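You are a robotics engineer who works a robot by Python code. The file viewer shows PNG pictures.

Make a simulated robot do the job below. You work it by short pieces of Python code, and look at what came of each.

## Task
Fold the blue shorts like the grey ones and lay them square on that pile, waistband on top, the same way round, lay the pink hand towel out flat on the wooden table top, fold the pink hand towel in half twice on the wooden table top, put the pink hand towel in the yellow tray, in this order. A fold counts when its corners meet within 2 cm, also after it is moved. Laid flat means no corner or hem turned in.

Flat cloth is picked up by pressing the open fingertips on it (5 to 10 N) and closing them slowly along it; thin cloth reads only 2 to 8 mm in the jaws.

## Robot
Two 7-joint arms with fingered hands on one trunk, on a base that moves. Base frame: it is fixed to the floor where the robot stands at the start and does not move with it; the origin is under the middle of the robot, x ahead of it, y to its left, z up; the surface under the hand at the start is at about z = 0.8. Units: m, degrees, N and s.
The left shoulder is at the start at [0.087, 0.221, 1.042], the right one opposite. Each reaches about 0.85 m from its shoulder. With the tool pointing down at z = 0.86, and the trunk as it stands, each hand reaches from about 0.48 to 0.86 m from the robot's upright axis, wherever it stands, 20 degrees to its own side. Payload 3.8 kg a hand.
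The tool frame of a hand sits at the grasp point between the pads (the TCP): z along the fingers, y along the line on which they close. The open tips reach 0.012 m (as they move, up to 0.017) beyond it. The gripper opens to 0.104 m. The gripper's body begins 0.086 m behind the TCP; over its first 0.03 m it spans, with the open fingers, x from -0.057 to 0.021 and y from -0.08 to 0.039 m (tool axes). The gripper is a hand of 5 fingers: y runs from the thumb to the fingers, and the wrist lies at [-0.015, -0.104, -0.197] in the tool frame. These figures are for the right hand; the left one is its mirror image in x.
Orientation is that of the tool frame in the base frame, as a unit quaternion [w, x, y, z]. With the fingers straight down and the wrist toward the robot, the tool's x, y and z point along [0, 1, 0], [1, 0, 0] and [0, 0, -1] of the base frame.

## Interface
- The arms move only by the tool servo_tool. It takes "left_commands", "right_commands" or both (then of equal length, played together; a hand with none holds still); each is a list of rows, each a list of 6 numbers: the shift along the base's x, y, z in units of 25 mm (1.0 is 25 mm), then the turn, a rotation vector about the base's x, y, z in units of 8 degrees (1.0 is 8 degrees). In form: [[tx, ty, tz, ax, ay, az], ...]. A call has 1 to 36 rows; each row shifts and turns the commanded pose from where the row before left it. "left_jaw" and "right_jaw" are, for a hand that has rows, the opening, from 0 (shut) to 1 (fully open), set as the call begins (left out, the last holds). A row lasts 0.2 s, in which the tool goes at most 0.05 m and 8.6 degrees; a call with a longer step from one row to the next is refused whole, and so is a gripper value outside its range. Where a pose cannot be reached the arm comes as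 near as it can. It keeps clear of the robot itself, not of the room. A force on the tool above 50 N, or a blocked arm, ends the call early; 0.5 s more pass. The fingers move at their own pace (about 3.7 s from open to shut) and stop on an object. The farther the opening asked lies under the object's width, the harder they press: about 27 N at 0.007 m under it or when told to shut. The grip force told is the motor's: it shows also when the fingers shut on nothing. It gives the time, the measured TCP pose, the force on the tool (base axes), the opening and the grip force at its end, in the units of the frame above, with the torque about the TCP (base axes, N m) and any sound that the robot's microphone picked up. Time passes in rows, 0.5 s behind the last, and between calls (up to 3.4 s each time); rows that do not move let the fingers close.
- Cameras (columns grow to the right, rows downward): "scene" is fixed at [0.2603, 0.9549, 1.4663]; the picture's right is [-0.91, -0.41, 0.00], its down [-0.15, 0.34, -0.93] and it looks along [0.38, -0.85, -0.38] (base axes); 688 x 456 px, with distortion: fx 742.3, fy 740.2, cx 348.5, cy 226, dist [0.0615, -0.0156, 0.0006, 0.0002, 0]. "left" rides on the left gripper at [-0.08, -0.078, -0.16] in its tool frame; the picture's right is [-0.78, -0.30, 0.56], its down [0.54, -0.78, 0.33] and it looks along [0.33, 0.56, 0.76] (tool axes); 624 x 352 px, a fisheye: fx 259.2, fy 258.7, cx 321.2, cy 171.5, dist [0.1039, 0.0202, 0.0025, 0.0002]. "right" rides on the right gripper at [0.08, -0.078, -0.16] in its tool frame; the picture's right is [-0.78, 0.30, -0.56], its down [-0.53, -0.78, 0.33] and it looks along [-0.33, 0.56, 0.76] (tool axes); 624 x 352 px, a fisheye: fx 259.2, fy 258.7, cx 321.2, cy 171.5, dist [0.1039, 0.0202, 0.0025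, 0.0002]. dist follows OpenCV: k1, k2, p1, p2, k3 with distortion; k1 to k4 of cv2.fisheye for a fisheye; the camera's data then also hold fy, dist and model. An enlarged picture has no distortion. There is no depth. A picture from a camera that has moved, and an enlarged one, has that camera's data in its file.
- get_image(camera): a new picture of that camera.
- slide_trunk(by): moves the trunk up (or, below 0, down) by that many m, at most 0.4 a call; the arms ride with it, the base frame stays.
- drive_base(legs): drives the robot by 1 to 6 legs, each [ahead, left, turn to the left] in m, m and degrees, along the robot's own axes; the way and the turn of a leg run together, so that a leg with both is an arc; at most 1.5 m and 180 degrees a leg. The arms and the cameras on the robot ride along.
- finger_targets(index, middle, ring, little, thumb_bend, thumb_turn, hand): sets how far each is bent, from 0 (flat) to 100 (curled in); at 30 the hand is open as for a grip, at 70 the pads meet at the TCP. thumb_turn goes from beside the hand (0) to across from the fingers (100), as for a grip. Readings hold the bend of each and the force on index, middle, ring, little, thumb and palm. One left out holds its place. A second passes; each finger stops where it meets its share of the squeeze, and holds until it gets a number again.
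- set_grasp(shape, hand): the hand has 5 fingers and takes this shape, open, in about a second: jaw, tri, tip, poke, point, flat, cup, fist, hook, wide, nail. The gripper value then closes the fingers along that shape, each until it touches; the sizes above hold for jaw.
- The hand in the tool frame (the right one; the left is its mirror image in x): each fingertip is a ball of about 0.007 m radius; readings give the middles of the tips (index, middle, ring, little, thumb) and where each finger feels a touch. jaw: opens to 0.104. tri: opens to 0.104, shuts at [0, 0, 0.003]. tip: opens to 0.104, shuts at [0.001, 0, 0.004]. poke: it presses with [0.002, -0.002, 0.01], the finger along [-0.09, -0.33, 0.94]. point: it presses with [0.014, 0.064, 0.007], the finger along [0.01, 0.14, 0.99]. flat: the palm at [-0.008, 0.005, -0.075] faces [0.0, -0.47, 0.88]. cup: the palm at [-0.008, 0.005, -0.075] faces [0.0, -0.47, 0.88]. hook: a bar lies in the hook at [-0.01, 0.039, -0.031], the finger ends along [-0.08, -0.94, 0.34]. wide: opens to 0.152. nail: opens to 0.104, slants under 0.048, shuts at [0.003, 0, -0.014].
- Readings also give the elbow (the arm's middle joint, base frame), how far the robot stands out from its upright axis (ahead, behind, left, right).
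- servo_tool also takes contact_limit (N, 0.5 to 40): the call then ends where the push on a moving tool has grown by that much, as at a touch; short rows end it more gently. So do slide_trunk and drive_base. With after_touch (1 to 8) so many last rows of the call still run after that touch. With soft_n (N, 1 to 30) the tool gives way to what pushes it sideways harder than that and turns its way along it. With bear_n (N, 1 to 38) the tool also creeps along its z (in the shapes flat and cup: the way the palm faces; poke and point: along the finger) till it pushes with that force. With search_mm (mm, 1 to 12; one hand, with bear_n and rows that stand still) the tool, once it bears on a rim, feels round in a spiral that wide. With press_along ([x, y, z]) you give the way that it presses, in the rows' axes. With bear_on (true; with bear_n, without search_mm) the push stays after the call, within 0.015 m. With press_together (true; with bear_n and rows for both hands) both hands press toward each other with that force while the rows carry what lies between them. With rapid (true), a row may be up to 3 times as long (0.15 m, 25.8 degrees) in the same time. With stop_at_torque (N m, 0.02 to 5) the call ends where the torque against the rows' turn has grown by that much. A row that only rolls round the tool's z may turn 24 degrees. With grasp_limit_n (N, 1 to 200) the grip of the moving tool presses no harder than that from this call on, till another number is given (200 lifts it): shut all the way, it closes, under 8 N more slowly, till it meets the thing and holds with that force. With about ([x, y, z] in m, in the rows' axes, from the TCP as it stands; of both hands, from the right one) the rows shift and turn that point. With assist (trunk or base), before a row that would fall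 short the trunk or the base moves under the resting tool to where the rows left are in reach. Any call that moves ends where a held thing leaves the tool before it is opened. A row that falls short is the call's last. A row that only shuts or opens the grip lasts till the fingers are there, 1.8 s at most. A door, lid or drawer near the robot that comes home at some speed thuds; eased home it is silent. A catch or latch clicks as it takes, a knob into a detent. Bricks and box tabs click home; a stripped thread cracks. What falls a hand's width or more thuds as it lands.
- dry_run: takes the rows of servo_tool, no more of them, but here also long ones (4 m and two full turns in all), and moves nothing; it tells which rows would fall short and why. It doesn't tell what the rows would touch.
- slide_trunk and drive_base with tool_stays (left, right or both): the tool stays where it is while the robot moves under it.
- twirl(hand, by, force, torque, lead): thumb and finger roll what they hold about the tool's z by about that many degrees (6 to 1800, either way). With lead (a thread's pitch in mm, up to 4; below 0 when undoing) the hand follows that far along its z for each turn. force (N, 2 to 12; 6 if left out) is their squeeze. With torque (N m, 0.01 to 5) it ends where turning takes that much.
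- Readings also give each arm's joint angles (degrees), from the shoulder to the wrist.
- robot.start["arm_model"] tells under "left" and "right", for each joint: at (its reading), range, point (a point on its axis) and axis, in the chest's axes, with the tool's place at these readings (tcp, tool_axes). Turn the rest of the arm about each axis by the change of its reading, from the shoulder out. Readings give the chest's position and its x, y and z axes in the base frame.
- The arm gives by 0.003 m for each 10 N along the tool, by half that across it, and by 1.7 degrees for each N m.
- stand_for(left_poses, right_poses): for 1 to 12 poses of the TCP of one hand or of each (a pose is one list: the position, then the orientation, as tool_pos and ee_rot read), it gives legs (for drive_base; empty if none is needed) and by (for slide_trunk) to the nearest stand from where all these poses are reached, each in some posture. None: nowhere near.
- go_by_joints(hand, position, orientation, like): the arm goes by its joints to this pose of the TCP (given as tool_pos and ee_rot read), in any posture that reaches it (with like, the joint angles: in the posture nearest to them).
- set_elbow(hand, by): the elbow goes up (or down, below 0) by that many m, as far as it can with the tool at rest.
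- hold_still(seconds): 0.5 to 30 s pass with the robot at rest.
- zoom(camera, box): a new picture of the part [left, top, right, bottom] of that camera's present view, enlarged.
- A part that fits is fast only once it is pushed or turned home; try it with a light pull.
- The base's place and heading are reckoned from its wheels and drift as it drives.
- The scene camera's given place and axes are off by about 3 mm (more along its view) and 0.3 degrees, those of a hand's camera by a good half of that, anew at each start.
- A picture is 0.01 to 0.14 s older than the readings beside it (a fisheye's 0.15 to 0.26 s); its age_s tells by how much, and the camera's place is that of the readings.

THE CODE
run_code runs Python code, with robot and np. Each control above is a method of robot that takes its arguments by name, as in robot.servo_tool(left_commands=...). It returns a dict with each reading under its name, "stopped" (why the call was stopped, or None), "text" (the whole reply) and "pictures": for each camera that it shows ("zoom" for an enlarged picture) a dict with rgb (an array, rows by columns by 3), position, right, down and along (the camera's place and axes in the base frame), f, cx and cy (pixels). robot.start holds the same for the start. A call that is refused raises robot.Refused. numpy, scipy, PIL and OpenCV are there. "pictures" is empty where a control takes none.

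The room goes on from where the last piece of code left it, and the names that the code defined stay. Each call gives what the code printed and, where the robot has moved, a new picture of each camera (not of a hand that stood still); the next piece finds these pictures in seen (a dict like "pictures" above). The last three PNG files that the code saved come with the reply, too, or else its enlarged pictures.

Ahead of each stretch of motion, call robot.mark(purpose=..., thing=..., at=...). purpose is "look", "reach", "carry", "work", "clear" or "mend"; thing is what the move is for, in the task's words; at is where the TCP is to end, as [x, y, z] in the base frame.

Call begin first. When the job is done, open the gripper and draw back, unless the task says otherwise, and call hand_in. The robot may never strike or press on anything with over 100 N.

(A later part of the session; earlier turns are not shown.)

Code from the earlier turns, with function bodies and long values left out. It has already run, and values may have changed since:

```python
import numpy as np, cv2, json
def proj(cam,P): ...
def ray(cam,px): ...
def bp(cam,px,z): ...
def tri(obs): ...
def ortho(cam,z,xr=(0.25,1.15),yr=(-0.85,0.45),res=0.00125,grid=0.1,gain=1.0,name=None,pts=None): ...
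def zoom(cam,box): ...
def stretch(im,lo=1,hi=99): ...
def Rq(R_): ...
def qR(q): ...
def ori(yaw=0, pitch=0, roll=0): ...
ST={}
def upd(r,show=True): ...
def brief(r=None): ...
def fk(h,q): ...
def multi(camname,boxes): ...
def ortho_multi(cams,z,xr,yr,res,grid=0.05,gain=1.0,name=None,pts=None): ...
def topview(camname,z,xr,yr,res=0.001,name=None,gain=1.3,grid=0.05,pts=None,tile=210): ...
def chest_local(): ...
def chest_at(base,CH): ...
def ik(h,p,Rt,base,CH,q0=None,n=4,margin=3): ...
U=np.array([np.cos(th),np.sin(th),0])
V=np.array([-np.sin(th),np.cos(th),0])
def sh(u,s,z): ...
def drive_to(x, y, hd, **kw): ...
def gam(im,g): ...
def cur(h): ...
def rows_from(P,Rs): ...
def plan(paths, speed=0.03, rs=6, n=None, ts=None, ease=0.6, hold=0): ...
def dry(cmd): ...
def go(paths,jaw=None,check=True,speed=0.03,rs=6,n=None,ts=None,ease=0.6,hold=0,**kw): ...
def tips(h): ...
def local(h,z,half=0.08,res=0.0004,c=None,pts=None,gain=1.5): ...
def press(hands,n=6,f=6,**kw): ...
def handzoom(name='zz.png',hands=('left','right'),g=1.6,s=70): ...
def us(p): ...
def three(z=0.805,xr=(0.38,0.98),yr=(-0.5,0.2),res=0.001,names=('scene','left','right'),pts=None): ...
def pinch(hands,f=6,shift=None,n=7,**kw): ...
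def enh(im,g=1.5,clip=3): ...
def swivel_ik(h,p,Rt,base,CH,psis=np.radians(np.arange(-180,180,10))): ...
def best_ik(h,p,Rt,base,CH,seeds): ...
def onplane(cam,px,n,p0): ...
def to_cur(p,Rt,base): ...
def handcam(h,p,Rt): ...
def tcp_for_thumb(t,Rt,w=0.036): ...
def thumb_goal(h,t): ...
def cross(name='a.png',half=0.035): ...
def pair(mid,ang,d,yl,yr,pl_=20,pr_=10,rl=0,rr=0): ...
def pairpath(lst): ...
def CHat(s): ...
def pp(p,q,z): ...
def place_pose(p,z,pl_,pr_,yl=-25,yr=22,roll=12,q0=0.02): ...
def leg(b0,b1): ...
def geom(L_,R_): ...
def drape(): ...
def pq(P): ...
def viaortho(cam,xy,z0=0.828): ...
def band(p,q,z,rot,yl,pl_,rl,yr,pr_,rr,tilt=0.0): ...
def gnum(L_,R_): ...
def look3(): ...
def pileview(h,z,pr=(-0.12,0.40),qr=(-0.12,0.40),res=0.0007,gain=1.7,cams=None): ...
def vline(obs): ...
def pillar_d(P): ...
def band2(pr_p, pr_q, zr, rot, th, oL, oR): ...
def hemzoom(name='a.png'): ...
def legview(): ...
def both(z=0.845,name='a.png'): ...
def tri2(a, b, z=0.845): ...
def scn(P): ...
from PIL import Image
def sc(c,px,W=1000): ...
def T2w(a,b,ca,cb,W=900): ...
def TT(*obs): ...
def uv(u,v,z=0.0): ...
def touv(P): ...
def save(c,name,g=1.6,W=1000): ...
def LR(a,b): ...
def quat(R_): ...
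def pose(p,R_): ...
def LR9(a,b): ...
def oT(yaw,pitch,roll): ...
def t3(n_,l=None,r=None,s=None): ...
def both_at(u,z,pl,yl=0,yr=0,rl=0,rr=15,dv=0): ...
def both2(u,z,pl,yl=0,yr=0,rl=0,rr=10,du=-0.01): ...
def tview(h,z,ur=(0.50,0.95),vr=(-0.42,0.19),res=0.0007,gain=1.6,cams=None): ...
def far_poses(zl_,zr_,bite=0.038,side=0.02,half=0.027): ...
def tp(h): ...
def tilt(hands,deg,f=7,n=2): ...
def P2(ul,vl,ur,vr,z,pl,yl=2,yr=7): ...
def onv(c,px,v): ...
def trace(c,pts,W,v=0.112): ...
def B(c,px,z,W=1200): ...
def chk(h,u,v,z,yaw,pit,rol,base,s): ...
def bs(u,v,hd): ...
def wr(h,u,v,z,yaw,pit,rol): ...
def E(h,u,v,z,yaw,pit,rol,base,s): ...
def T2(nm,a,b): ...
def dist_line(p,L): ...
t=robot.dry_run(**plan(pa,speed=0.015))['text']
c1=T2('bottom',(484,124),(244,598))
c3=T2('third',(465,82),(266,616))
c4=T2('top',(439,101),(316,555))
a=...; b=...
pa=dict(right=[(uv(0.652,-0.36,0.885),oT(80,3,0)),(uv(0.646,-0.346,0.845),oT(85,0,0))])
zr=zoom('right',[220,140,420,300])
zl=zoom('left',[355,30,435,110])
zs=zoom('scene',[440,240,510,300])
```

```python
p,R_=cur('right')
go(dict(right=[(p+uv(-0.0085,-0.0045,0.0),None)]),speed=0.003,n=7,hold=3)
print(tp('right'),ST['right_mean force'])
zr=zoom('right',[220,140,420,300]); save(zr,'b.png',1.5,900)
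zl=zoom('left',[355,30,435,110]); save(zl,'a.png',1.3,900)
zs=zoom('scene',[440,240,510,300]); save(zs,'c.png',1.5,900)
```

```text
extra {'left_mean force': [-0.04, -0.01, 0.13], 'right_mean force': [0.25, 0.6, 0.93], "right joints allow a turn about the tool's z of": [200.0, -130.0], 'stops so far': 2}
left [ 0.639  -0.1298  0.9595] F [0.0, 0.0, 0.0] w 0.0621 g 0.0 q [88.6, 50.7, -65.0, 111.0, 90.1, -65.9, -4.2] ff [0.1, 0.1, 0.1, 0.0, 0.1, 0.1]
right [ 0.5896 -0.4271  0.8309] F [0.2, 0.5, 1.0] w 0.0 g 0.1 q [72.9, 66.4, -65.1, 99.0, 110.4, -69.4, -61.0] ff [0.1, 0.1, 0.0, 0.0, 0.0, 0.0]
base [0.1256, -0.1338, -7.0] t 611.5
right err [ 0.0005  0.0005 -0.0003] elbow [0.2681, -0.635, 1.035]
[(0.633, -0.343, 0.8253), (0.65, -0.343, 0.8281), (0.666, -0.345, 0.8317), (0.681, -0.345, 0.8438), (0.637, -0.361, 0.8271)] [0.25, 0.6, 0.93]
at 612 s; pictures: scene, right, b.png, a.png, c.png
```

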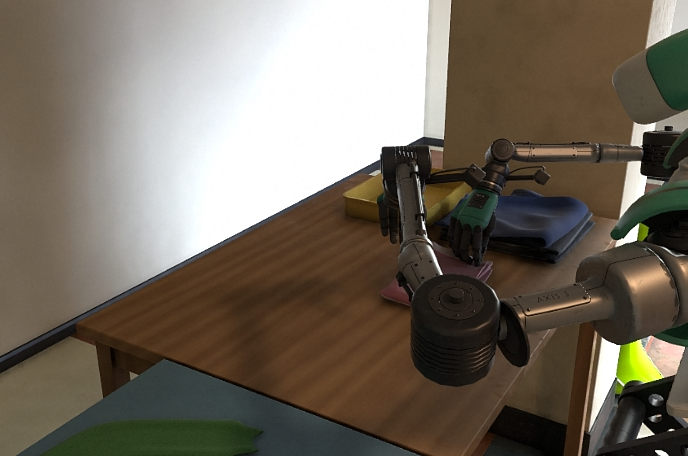

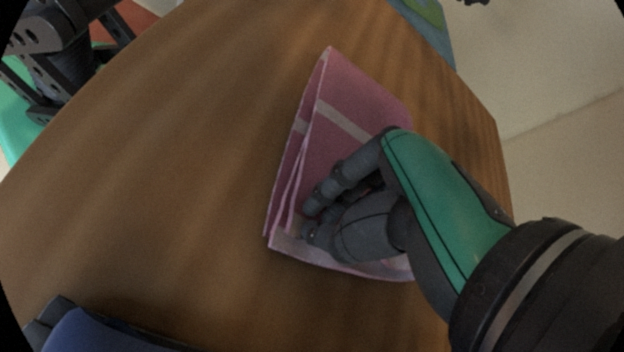

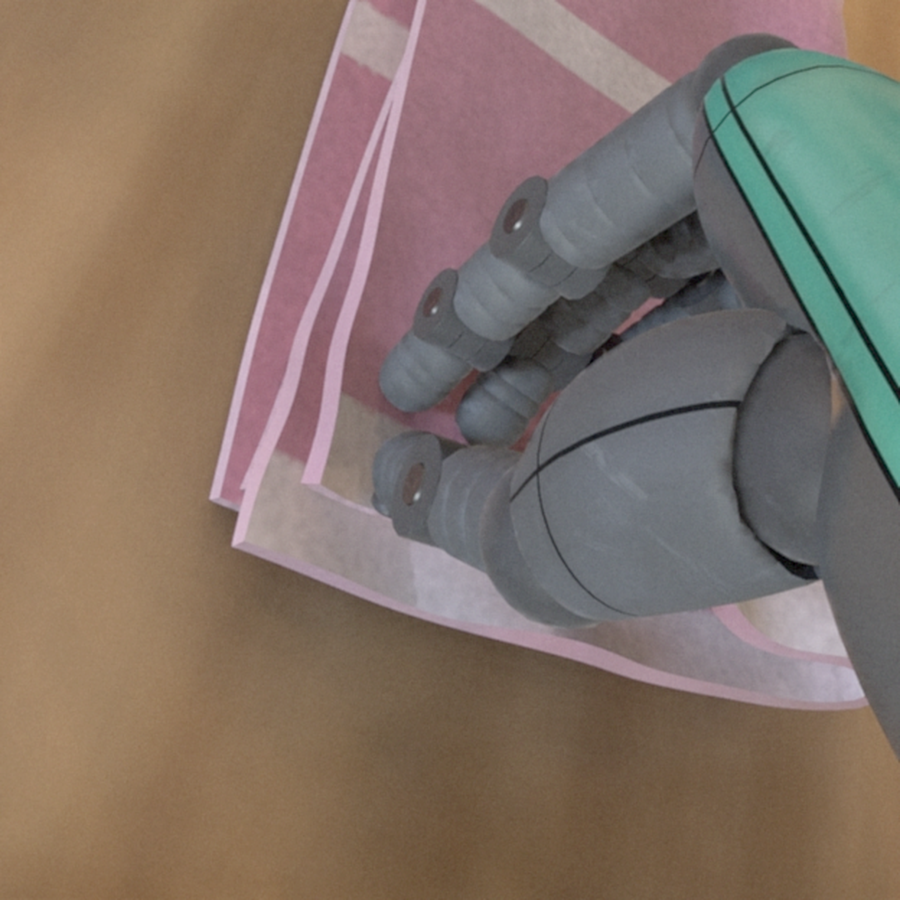

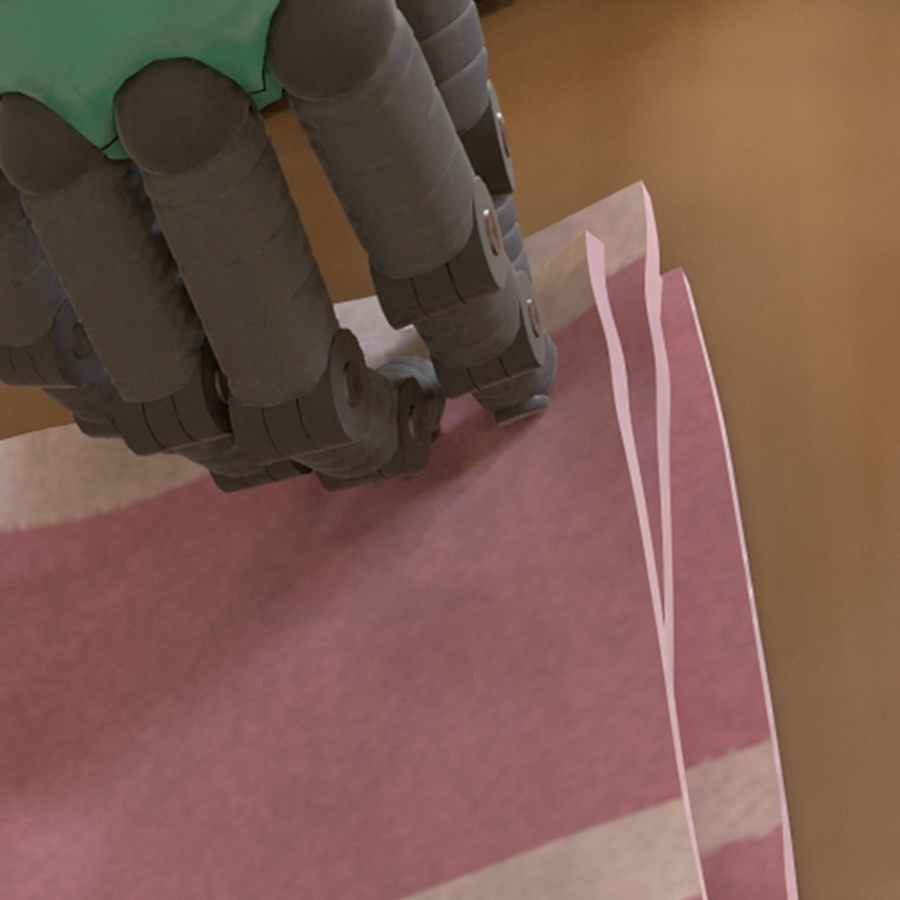

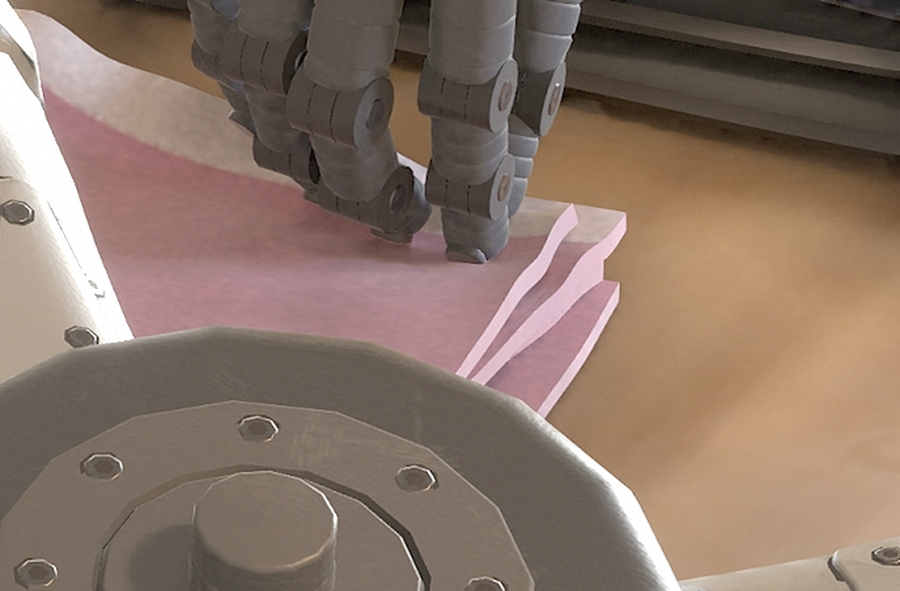

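```python
def corners(pairs):
    C=[T2(str(i+1),a,b) for i,(a,b) in enumerate(pairs)]
    for i in range(len(C)):
        for j in range(i+1,len(C)): print(i+1,j+1,'3d %.4f xy %.4f'%(np.linalg.norm(C[i]-C[j]),np.linalg.norm((C[i]-C[j])[:2])))
    return C
def LR9(a,b):
    P,res=tri([(zl,sc(zl,a,900)),(zr,sc(zr,b,900))]); return P.round(4),np.round(res,4)
def T2(nm,a,b):
    P,res=LR9(a,b); print(nm,np.round([P@U,P@V,P[2]],4),res); return P
C=corners([((682,268),(210,498)),((661,272),(240,490)),((643,181),(232,546)),((586,232),(302,484))])
for nm,a,b in[('1',(619,290),(210,498)),('2',(604,268),(240,490)),('3',(627,221),(232,546)),('4',(576,213),(302,484))]:
    P,res=tri([(zs,sc(zs,a,900)),(zr,sc(zr,b,900))]); print(nm,np.round([P@U,P@V,P[2]],4),np.round(res,4))
```

```text
1 [ 0.6134 -0.3705  0.8049] [0.0016 0.0016]
2 [ 0.6166 -0.368   0.808 ] [0.001 0.001]
3 [ 0.6162 -0.3797  0.8168] [0.0017 0.0017]
4 [ 0.6233 -0.3668  0.8218] [0.0023 0.0023]
1 2 3d 0.0051 xy 0.0041
1 3 3d 0.0152 xy 0.0095
1 4 3d 0.0199 xy 0.0106
2 3 3d 0.0146 xy 0.0117
2 4 3d 0.0154 xy 0.0068
3 4 3d 0.0156 xy 0.0147
1 [ 0.6081 -0.3707  0.8011] [0.0047 0.0047]
2 [ 0.6111 -0.3688  0.8064] [0.0047 0.0047]
3 [ 0.6107 -0.3799  0.813 ] [0.0048 0.0048]
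4 [ 0.6172 -0.367   0.8186] [0.0046 0.0046]
at 612 s; pictures: none, as the robot has not moved
```

```python
PP=[(0.675,-0.36,0.82,-86,-14,0),(0.68,-0.25,1.09,-86,5,0),(0.89,-0.51,1.09,-90,10,0),(0.89,-0.70,0.84,-90,0,0),(0.89,-0.70,0.84,-90,10,10),(0.89,-0.70,0.84,-82,10,15)]
for b in [(0.146,-0.35,-35),(0.146,-0.42,-35),(0.146,-0.48,-30),(0.17,-0.42,-35),(0.17,-0.48,-25),(0.146,-0.42,-45)]:
  for s in (0.0,-0.06):
    print(b,s,[float(round(E('left',*p,bs(*b),s),3)) for p in PP])
r=robot.stand_for(left_poses=[pose(uv(*p[:3]),oT(*p[3:])) for p in (PP[0],PP[1],PP[2],PP[4])]); print(r['text'])
save(zoom('scene',[540,230,688,456]),'c.png',1.3,900)
save(robot.get_image(camera='left')['pictures']['left'],'a.png',1.3,1100)
```

```text
(0.146, -0.35, -35) 0.0 [0.0, 0.0, 0.015, 0.055, 0.024, 0.006]
(0.146, -0.35, -35) -0.06 [0.0, 0.0, 0.02, 0.039, 0.006, 0.0]
(0.146, -0.42, -35) 0.0 [0.0, 0.0, 0.004, 0.029, 0.0, 0.0]
(0.146, -0.42, -35) -0.06 [0.0, 0.0, 0.01, 0.014, 0.0, 0.0]
(0.146, -0.48, -30) 0.0 [0.0, 0.0, 0.009, 0.023, 0.0, 0.0]
(0.146, -0.48, -30) -0.06 [0.0, 0.006, 0.015, 0.008, 0.0, 0.0]
(0.17, -0.42, -35) 0.0 [0.0, 0.0, 0.0, 0.015, 0.0, 0.0]
(0.17, -0.42, -35) -0.06 [0.0, 0.0, 0.0, 0.0, 0.0, 0.0]
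(0.17, -0.48, -25) 0.0 [0.0, 0.0, 0.005, 0.022, 0.0, 0.0]
(0.17, -0.48, -25) -0.06 [0.0, 0.0, 0.01, 0.008, 0.0, 0.0]
(0.146, -0.42, -45) 0.0 [0.0, 0.0, 0.0, 0.003, 0.0, 0.0]
(0.146, -0.42, -45) -0.06 [0.0, 0.0, 0.0, 0.0, 0.0, 0.0]
legs: [[0.0, -0.225, 0.0], [0.0, 0.0, -90.0]]
by: 0.0
at 612 s; pictures: scene, c.png, a.png
```

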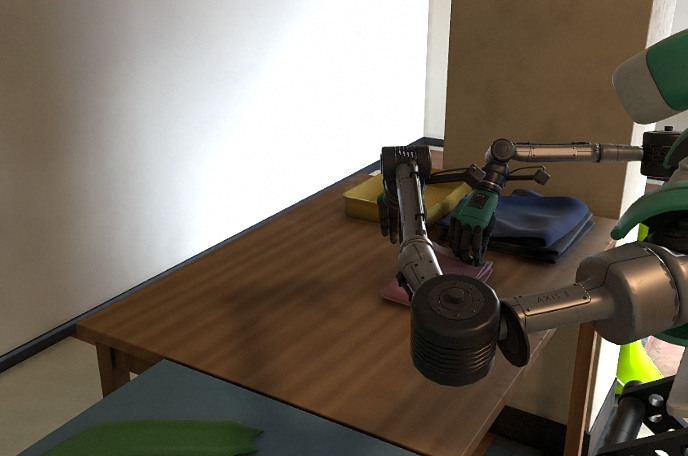

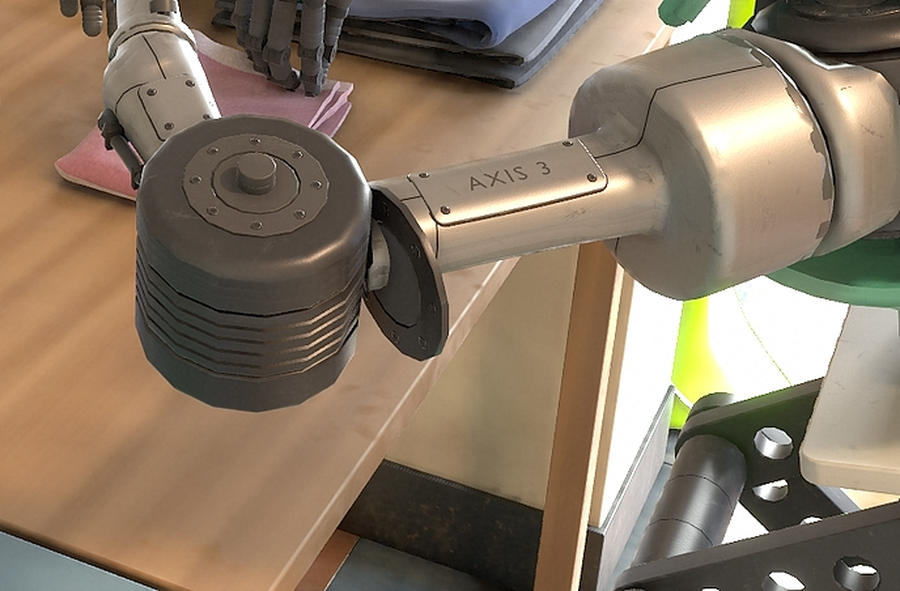

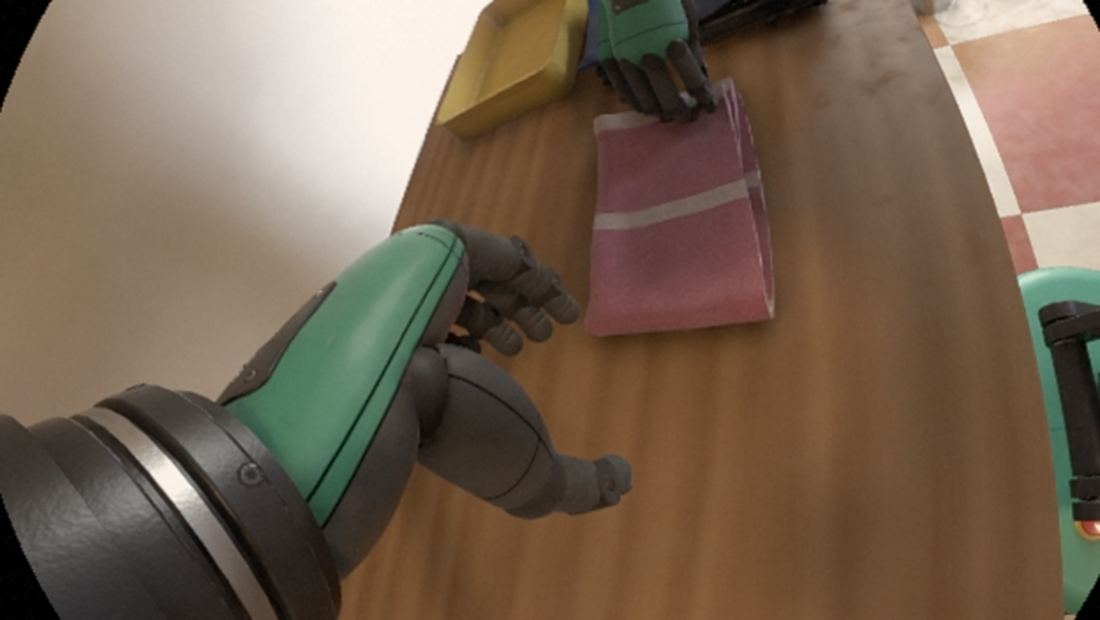

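```python
PP=[(0.675,-0.36,0.82,-86,-14,0),(0.675,-0.33,0.90,-86,-10,0),(0.68,-0.25,1.09,-86,5,0),(0.89,-0.51,1.09,-90,10,0),(0.89,-0.70,0.84,-90,0,0),(0.89,-0.70,0.84,-90,5,8)]
for b in [(0.146,-0.40,-50),(0.146,-0.40,-57),(0.146,-0.44,-52),(0.13,-0.42,-57),(0.16,-0.42,-52)]:
  for s in (0.045,0.0,-0.03):
    print(b,s,[float(round(E('left',*p,bs(*b),s),3)) for p in PP],'R',chk('right',0.53,-0.65,1.02,-10,15,0,bs(*b),s))
b=bs(0.15,-0.42,-52)
for p in PP: print(chk('left',*p,b,0.0))
pa=dict(right=[(uv(0.637,-0.353,0.865),oT(85,0,0)),(uv(0.61,-0.45,0.96),oT(55,6,0)),(uv(0.56,-0.59,1.01),oT(10,12,0)),(uv(0.54,-0.63,1.02),oT(-5,14,0))],
        left=[(uv(0.65,-0.05,0.96),oT(-62,4,0)),(uv(0.655,-0.10,0.955),oT(-66,2,0)),(uv(0.665,-0.25,0.925),oT(-80,-6,0)),(uv(0.668,-0.32,0.90),oT(-86,-10,0))])
print(robot.dry_run(**plan(pa,speed=0.03))['text'])
```

```text
(0.146, -0.4, -50) 0.045 [0.0, 0.0, 0.0, 0.0, 0.011, 0.0] R 0.000 q[102.  29. -73. 125.  53. -79.  63.] el[ 0.06 -0.89  1.1 ]
(0.146, -0.4, -50) 0.0 [0.0, 0.0, 0.0, 0.0, 0.0, 0.0] R 0.000 q[113.  28. -70. 123.  62. -82.  63.] el[ 0.07 -0.9   1.09]
(0.146, -0.4, -50) -0.03 [0.0, 0.0, 0.0, 0.0, 0.0, 0.0] R 0.000 q[117.  25. -64. 121.  66. -87.  62.] el[ 0.09 -0.9   1.06]
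(0.146, -0.4, -57) 0.045 [0.0, 0.0, 0.0, 0.0, 0.0, 0.0] R 0.000 q[110.  22. -81. 119.  57. -71.  64.] el[ 0.03 -0.87  1.14]
(0.146, -0.4, -57) 0.0 [0.0, 0.0, 0.0, 0.0, 0.0, 0.0] R 0.000 q[114.  19. -71. 118.  62. -79.  60.] el[ 0.05 -0.88  1.09]
(0.146, -0.4, -57) -0.03 [0.0, 0.0, 0.0, 0.0, 0.0, 0.0] R 0.000 q[120.  18. -67. 116.  66. -82.  60.] el[ 0.06 -0.89  1.07]
(0.146, -0.44, -52) 0.045 [0.0, 0.0, 0.0, 0.0, 0.0, 0.0] R 0.000 q[108.  21. -78. 123.  54. -79.  70.] el[ 0.07 -0.92  1.13]
(0.146, -0.44, -52) 0.0 [0.0, 0.0, 0.0, 0.0, 0.0, 0.0] R 0.000 q[120.  20. -75. 122.  63. -81.  70.] el[ 0.08 -0.92  1.12]
(0.146, -0.44, -52) -0.03 [0.0, 0.0, 0.0, 0.0, 0.0, 0.0] R 0.000 q[121.  17. -67. 120.  66. -87.  67.] el[ 0.1  -0.92  1.08]
(0.13, -0.42, -57) 0.045 [0.0, 0.0, 0.0, 0.0, 0.0, 0.0] R 0.000 q[106.  16. -78. 116.  54. -75.  63.] el[ 0.04 -0.88  1.12]
(0.13, -0.42, -57) 0.0 [0.0, 0.0, 0.0, 0.0, 0.0, 0.0] R 0.000 q[116.  15. -73. 114.  61. -78.  63.] el[ 0.06 -0.89  1.1 ]
(0.13, -0.42, -57) -0.03 [0.0, 0.0, 0.0, 0.0, 0.0, 0.0] R 0.000 q[123.  14. -70. 113.  66. -81.  62.] el[ 0.06 -0.89  1.09]
(0.16, -0.42, -52) 0.045 [0.0, 0.0, 0.0, 0.0, 0.0, 0.0] R 0.000 q[104.  26. -75. 126.  53. -80.  66.] el[ 0.07 -0.91  1.11]
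(0.16, -0.42, -52) 0.0 [0.0, 0.0, 0.0, 0.0, 0.0, 0.0] R 0.000 q[116.  24. -71. 125.  63. -82.  67.] el[ 0.08 -0.91  1.1 ]
(0.16, -0.42, -52) -0.03 [0.0, 0.0, 0.0, 0.0, 0.0, 0.0] R 0.000 q[120.  22. -66. 123.  67. -87.  65.] el[ 0.1  -0.92  1.07]
0.000 q[111. 119. -95. 130. 100. -72. -32.] el[ 0.47 -0.11  1.03]
0.000 q[126. 124. -89. 127. 108. -89. -34.] el[ 0.45 -0.11  1.  ]
0.000 q[ 116.  118.  -53.  101.  131. -108.  -38.] el[ 0.47 -0.11  1.04]
0.000 q[116.  61. -57.  52. 105. -96. -46.] el[ 0.61 -0.34  1.09]
0.000 q[ 96.  39. -66.  42.  98. -70. -48.] el[ 0.6  -0.46  1.01]
0.000 q[ 92.  48. -68.  59.  97. -58. -44.] el[ 0.61 -0.41  1.  ]
every row is in reach
left fingertips at the last pose, as now bent (base frame): [[0.615, -0.437, 0.89], [0.632, -0.439, 0.89], [0.648, -0.44, 0.893], [0.664, -0.445, 0.905], [0.625, -0.362, 0.904]]
right fingertips at the last pose, as now bent (base frame): [[0.467, -0.688, 1.018], [0.464, -0.706, 1.019], [0.46, -0.72, 1.022], [0.456, -0.736, 1.034], [0.449, -0.69, 1.013]]
at 612 s; pictures: scene
```

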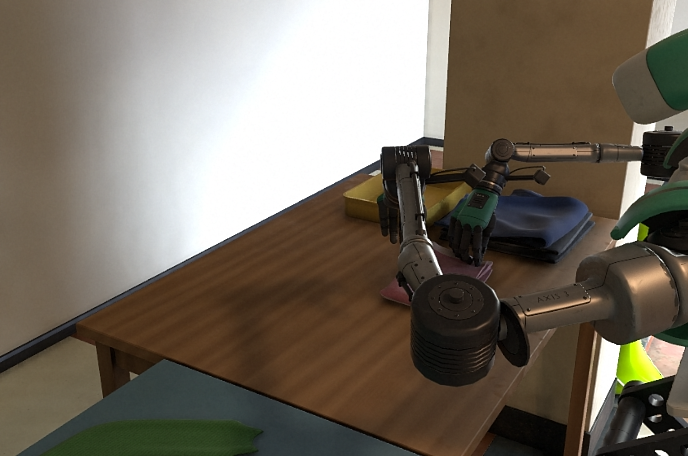

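```python
robot.mark(purpose='reach',thing='pink hand towel',at=list(map(float,uv(0.668,-0.36,0.825))))
go(pa,jaw=dict(left=0.55,right=0.5),speed=0.03)
zl=zoom('left',[250,110,450,290]); save(zl,'a.png',1.3,900)
b=tview('left',0.815,ur=(0.55,0.82),vr=(-0.46,-0.10),res=0.0005); a=tview('right',0.815,ur=(0.55,0.82),vr=(-0.46,-0.10),res=0.0005)
Image.fromarray(np.hstack([b,a])).save('t.png')
```

```text
extra {"left joints allow a turn about the tool's z of": [20.0, -90.0], "right joints allow a turn about the tool's z of": [190.0, -110.0], 'stops so far': 2}
left [ 0.6229 -0.4005  0.9003] F [0.2, 0.3, 0.5] w 0.057 g 0.0 q [100.5, -10.0, -83.8, 51.8, 96.9, -69.8, -26.4] ff [0.0, 0.0, 0.0, 0.1, 0.1, 0.1]
right [ 0.4572 -0.6913  1.02  ] F [-0.1, 0.3, -0.4] w 0.0516 g 0.1 q [73.6, 132.0, -59.3, 122.0, 111.0, -36.8, -0.7] ff [0.0, 0.0, 0.0, 0.0, 0.0, 0.0]
base [0.1256, -0.1338, -7.0] t 615.9
right err [-0.0008  0.0006  0.    ] elbow [-0.0062, -0.578, 1.19]
left err [-0.0004 -0.0004  0.0003] elbow [0.4951, -0.038, 1.0909]
at 616 s; pictures: scene, right, left, a.png, t.png
```

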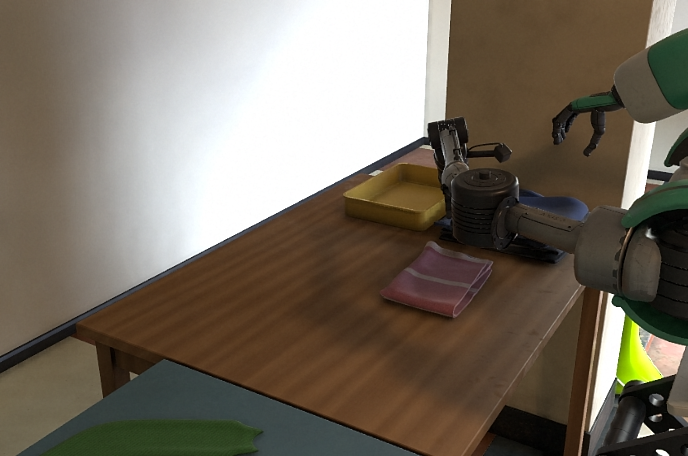

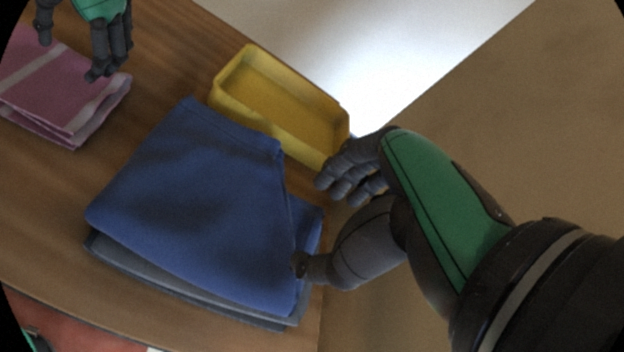

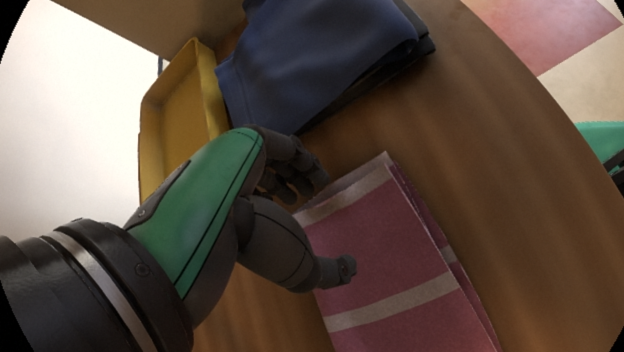

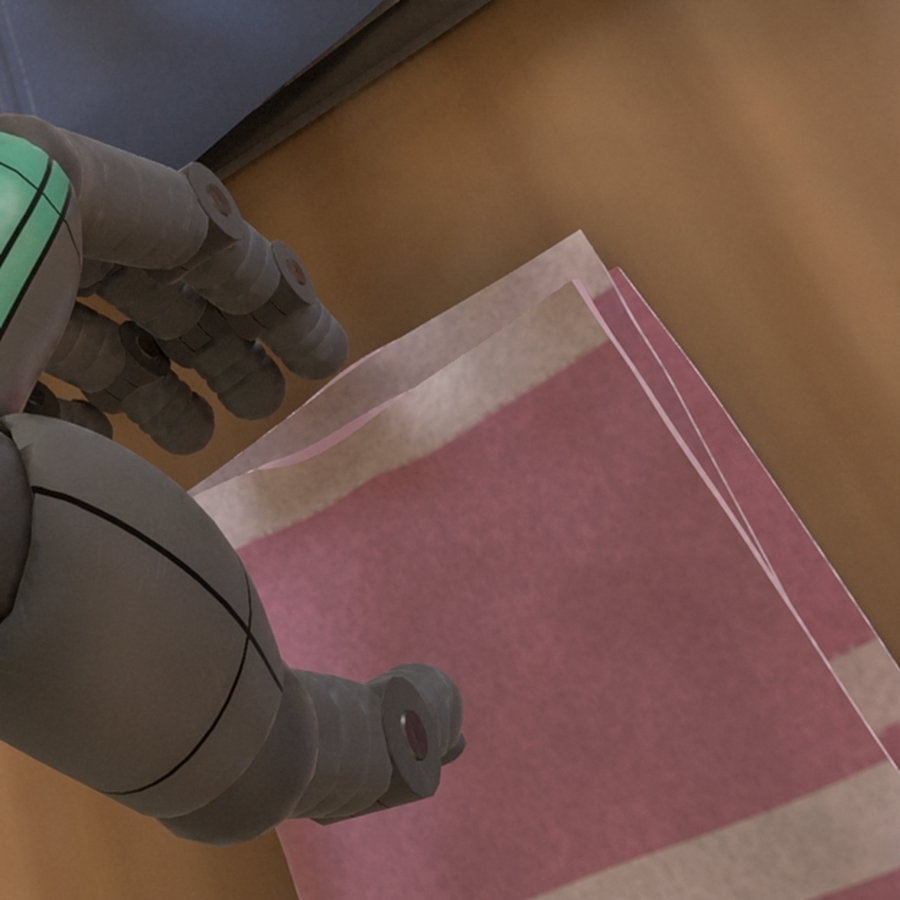

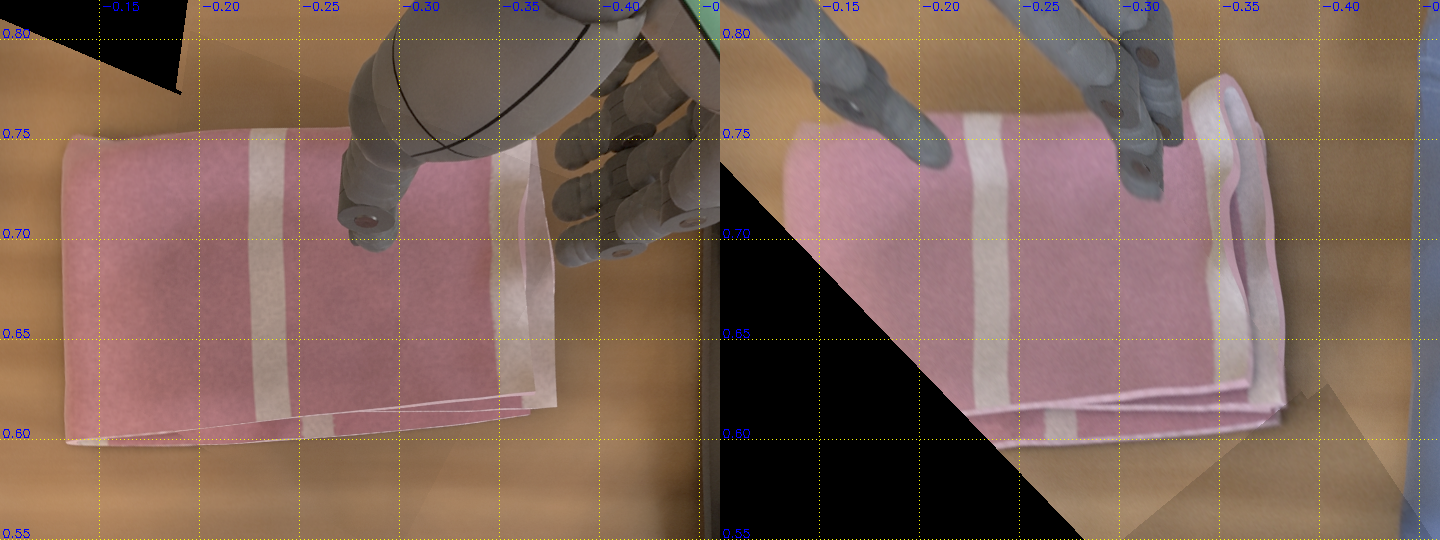

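```python
def leg(a,b):
    an=np.radians(a[2]); d=np.array([[np.cos(an),np.sin(an)],[-np.sin(an),np.cos(an)]])@(np.array(b[:2])-np.array(a[:2])); w=np.radians(b[2]-a[2])
    if abs(w)>1e-4: d=np.linalg.solve(np.array([[np.sin(w),-(1-np.cos(w))],[1-np.cos(w),np.sin(w)]])/w,d)
    return [float(d[0]),float(d[1]),float(b[2]-a[2])]
a0=ST['robot x, y, heading']; b1=bs(0.146,-0.41,-54); m=list((np.array(a0)+np.array(b1))/2)
print(leg(a0,m),leg(m,b1))
robot.mark(purpose='reach',thing='pink hand towel',at=list(map(float,cur('left')[0])))
r=upd(robot.drive_base(legs=[leg(a0,m),leg(m,b1)],tool_stays='both'))
print(ST['left_elbow'],ST['right_elbow'],ST['trunk travel left (down, up)'],b1)
b=tview('left',0.815,ur=(0.55,0.82),vr=(-0.46,-0.10),res=0.0005); a=tview('right',0.815,ur=(0.55,0.82),vr=(-0.46,-0.10),res=0.0005)
Image.fromarray(np.hstack([b,a])).save('t.png')
```

```text
[0.0321456923530514, -0.14387894711435056, -23.5] [0.08685112722024262, -0.119127573047403, -23.5]
STOPPED: stopped in leg 2: the robot was blocked (the scanner: something stands in the base's way); the commanded pose is now the measured one
extra {'stops so far': 3, 'stopped in leg 2': "the robot was blocked (the scanner: something stands in the base's way); the commanded pose is now the measured one"}
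left [ 0.6225 -0.3986  0.9002] F [0.0, -0.3, 0.2] w 0.057 g 0.1 q [94.5, 86.6, -79.3, 122.3, 100.0, -67.2, -19.1] ff [0.0, 0.0, 0.0, 0.0, 0.0, 0.1]
right [ 0.4585 -0.6911  1.0199] F [-0.2, 0.0, 0.0] w 0.0516 g 0.1 q [72.2, 39.6, -41.9, 129.4, 51.2, -88.7, 39.9] ff [0.0, 0.0, 0.0, 0.1, 0.0, 0.0]
base [0.1165, -0.3434, -39.3] t 624.8
[0.5279, -0.0211, 1.0941] [0.0861, -0.8258, 0.9959] [-0.178, 0.279] [np.float64(0.09420385746767934), np.float64(-0.4249019101371623), -54]
at 625 s; pictures: scene, t.png
```

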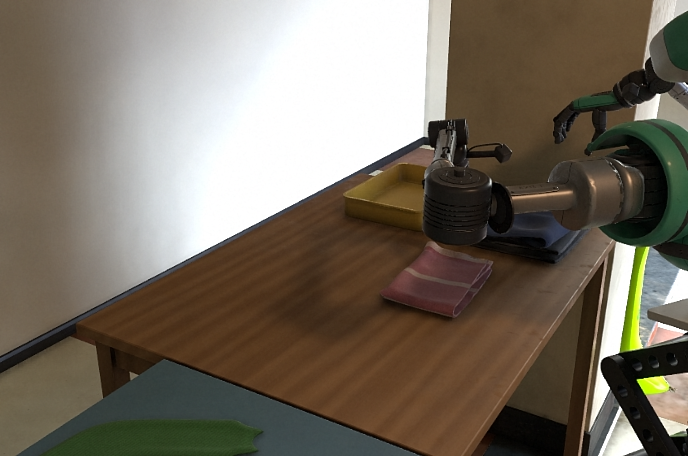

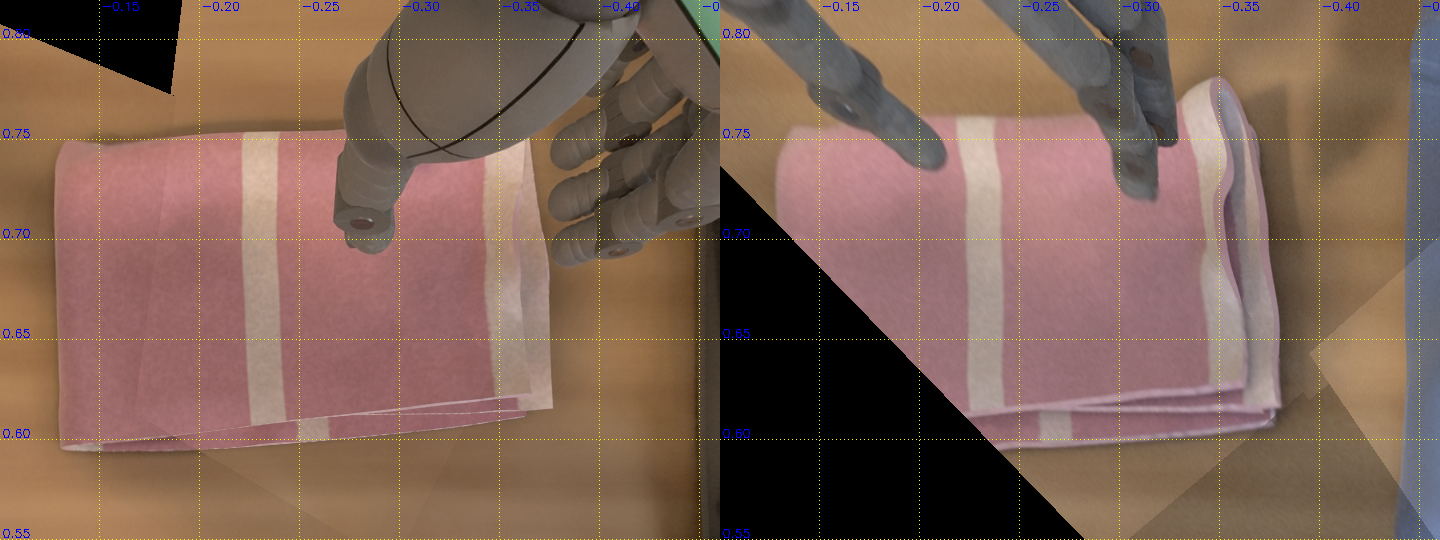

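```python
base=ST['robot x, y, heading']; print(touv([base[0],base[1],0]))
for s in (0.045,0.0,-0.04,-0.08,-0.11):
    print(s,'pinch',round(E('left',0.668,-0.355,0.82,-87,-13,0,base,s),3),
      'over',[float(round(E('left',0.885,-0.50,z,y,p,r,base,s),3)) for z,y,p,r in[(1.09,-90,10,0),(1.09,-85,20,10),(1.02,-90,10,0),(1.02,-88,15,8)]],
      'final',[float(round(E('left',0.885,-0.695,0.84,y,p,r,base,s),3)) for y,p,r in[(-90,0,0),(-90,10,0),(-90,10,10),(-85,10,10),(-85,20,10),(-85,10,20),(-80,15,15)]])
print(ST['stands out'])
save(zoom('scene',[540,280,688,456]),'c.png',1.5,900)
save(robot.get_image(camera='left')['pictures']['left'],'a.png',1.5,1100)
save(robot.get_image(camera='right')['pictures']['right'],'b.png',1.5,1100)
```

```text
[ 0.158 -0.326]
0.045 pinch 0.0 over [0.0, 0.0, 0.0, 0.0] final [0.055, 0.044, 0.025, 0.019, 0.009, 0.002, 0.0]
0.0 pinch 0.0 over [0.0, 0.0, 0.0, 0.0] final [0.041, 0.029, 0.01, 0.004, 0.0, 0.0, 0.0]
-0.04 pinch 0.0 over [0.001, 0.0, 0.0, 0.0] final [0.03, 0.017, 0.0, 0.0, 0.0, 0.0, 0.0]
-0.08 pinch 0.0 over [0.007, 0.0, 0.0, 0.0] final [0.021, 0.007, 0.0, 0.0, 0.0, 0.0, 0.0]
-0.11 pinch 0.0 over [0.014, 0.0, 0.0, 0.0] final [0.016, 0.001, 0.0, 0.0, 0.0, 0.0, 0.0]
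[0.55, 0.37, 0.58, 0.46]
at 625 s; pictures: c.png, a.png, b.png
```

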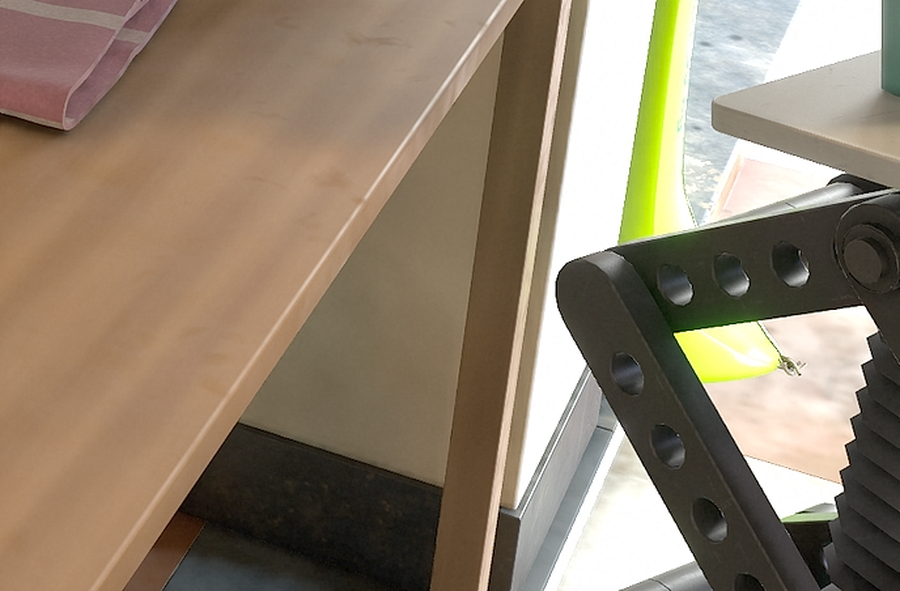

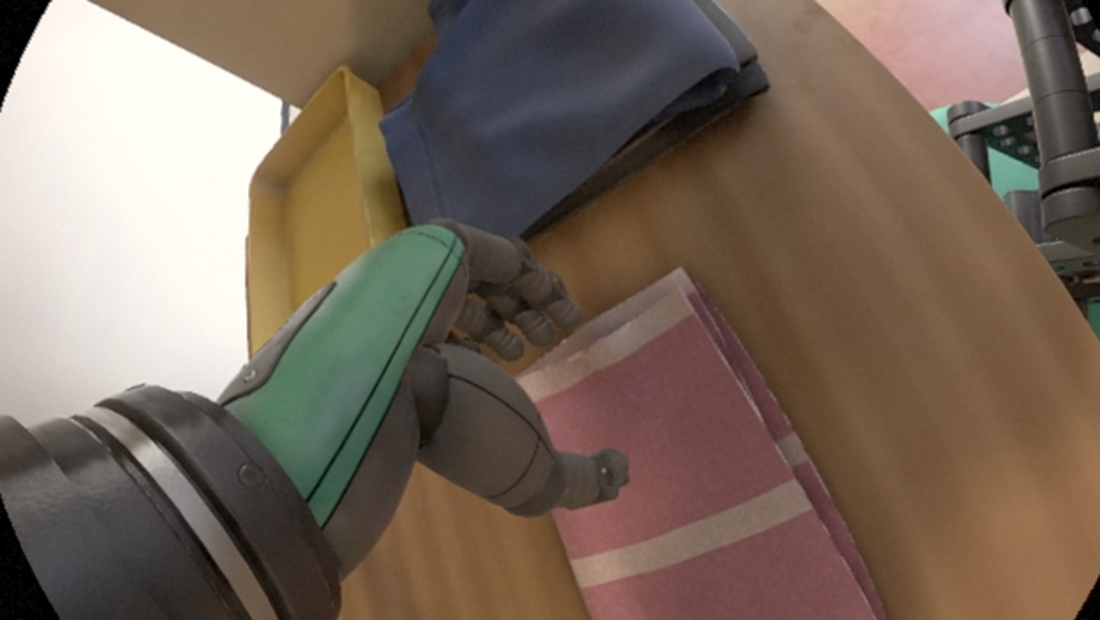

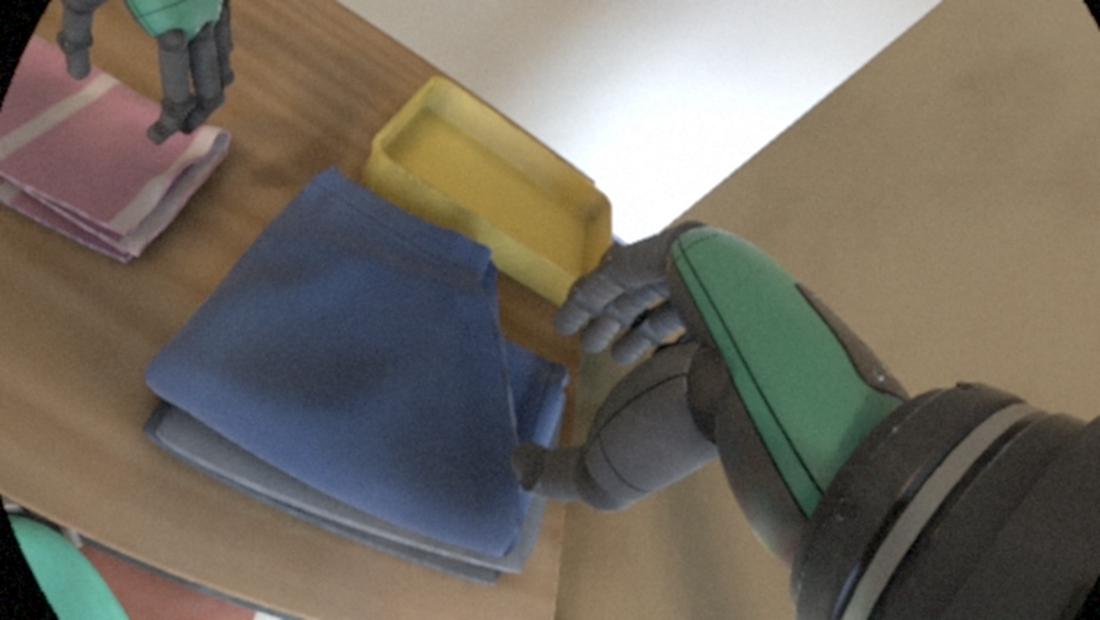

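```python
robot.mark(purpose='reach',thing='pink hand towel',at=list(map(float,uv(0.672,-0.358,0.822))))
r=upd(robot.slide_trunk(by=-0.10,tool_stays='both'))
print(ST['left_elbow'],ST['right_elbow'],ST['trunk travel left (down, up)'],ST['chest position'])
pa=dict(left=[(uv(0.671,-0.352,0.868),oT(-87,-12,0)),(uv(0.672,-0.358,0.832),oT(-87,-13,0))])
t=robot.dry_run(**plan(pa,speed=0.015))['text']; print(t)
pb=dict(left=[(uv(0.672,-0.35,0.83),oT(-87,-13,0)),(uv(0.68,-0.30,0.93),oT(-87,-5,0)),(uv(0.71,-0.27,1.06),oT(-87,5,0)),(uv(0.80,-0.36,1.12),oT(-88,12,3)),(uv(0.885,-0.50,1.11),oT(-88,18,6)),(uv(0.885,-0.51,1.01),oT(-88,15,6)),(uv(0.885,-0.62,0.92),oT(-88,10,6)),(uv(0.885,-0.695,0.84),oT(-88,8,8))])
print(robot.dry_run(**plan(pb,speed=0.035))['text'])
if 'every row is in reach' in t and not r['stopped']:
    go(pa,speed=0.015); print(tp('left'))
    zl=zoom('left',[250,110,450,290]); save(zl,'a.png',1.3,900)
    zr=zoom('right',[10,30,170,180]); save(zr,'b.png',1.5,900)
    b=tview('left',0.815,ur=(0.55,0.82),vr=(-0.46,-0.20),res=0.0004); Image.fromarray(b).save('t.png')
```

```text
extra {'stops so far': 3}
left [ 0.6218 -0.3987  0.901 ] F [-0.2, 0.0, 0.4] w 0.057 g 0.1 q [106.8, 88.9, -59.3, 125.0, 112.4, -84.6, -13.4] ff [0.1, 0.0, 0.1, 0.0, 0.0, 0.0]
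right [ 0.4582 -0.6911  1.0207] F [-0.1, 0.2, 0.3] w 0.0516 g 0.0 q [98.5, 29.7, -33.2, 125.1, 63.2, -107.1, 43.0] ff [0.1, 0.0, 0.0, 0.1, 0.0, 0.0]
base [0.1165, -0.3434, -39.3] t 627.0
[0.552, -0.0379, 0.9862] [0.1789, -0.8511, 0.94] [-0.078, 0.379] [0.1727, -0.3899, 0.9878]
every row is in reach
left fingertips at the last pose, as now bent (base frame): [[0.615, -0.471, 0.819], [0.632, -0.473, 0.819], [0.648, -0.475, 0.822], [0.663, -0.481, 0.835], [0.626, -0.402, 0.837]]
every row is in reach
left fingertips at the last pose, as now bent (base frame): [[0.784, -0.834, 0.839], [0.801, -0.836, 0.842], [0.816, -0.837, 0.847], [0.83, -0.838, 0.863], [0.796, -0.764, 0.831]]
extra {"left joints allow a turn about the tool's z of": [170.0, -180.0], 'stops so far': 3}
left [ 0.6236 -0.4378  0.8315] F [0.1, 0.4, 0.3] w 0.057 g 0.0 q [99.7, 81.5, -64.1, 125.6, 100.8, -79.2, -9.9] ff [0.0, 0.0, 0.0, 0.0, 0.1, 0.0]
right [ 0.4587 -0.6915  1.0198] F [-0.1, 0.2, 0.2] w 0.0516 g 0.1 q [98.4, 29.7, -33.3, 125.1, 63.2, -107.1, 43.0] ff [0.1, 0.0, 0.0, 0.0, 0.0, 0.1]
base [0.1165, -0.3434, -39.3] t 629.0
left err [ 0.001   0.0005 -0.0005] elbow [0.578, -0.0679, 0.972]
[(0.669, -0.391, 0.819), (0.686, -0.391, 0.8195), (0.702, -0.391, 0.8229), (0.718, -0.395, 0.8357), (0.671, -0.321, 0.8375)]
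at 629 s; pictures: scene, left, a.png, b.png, t.png
```

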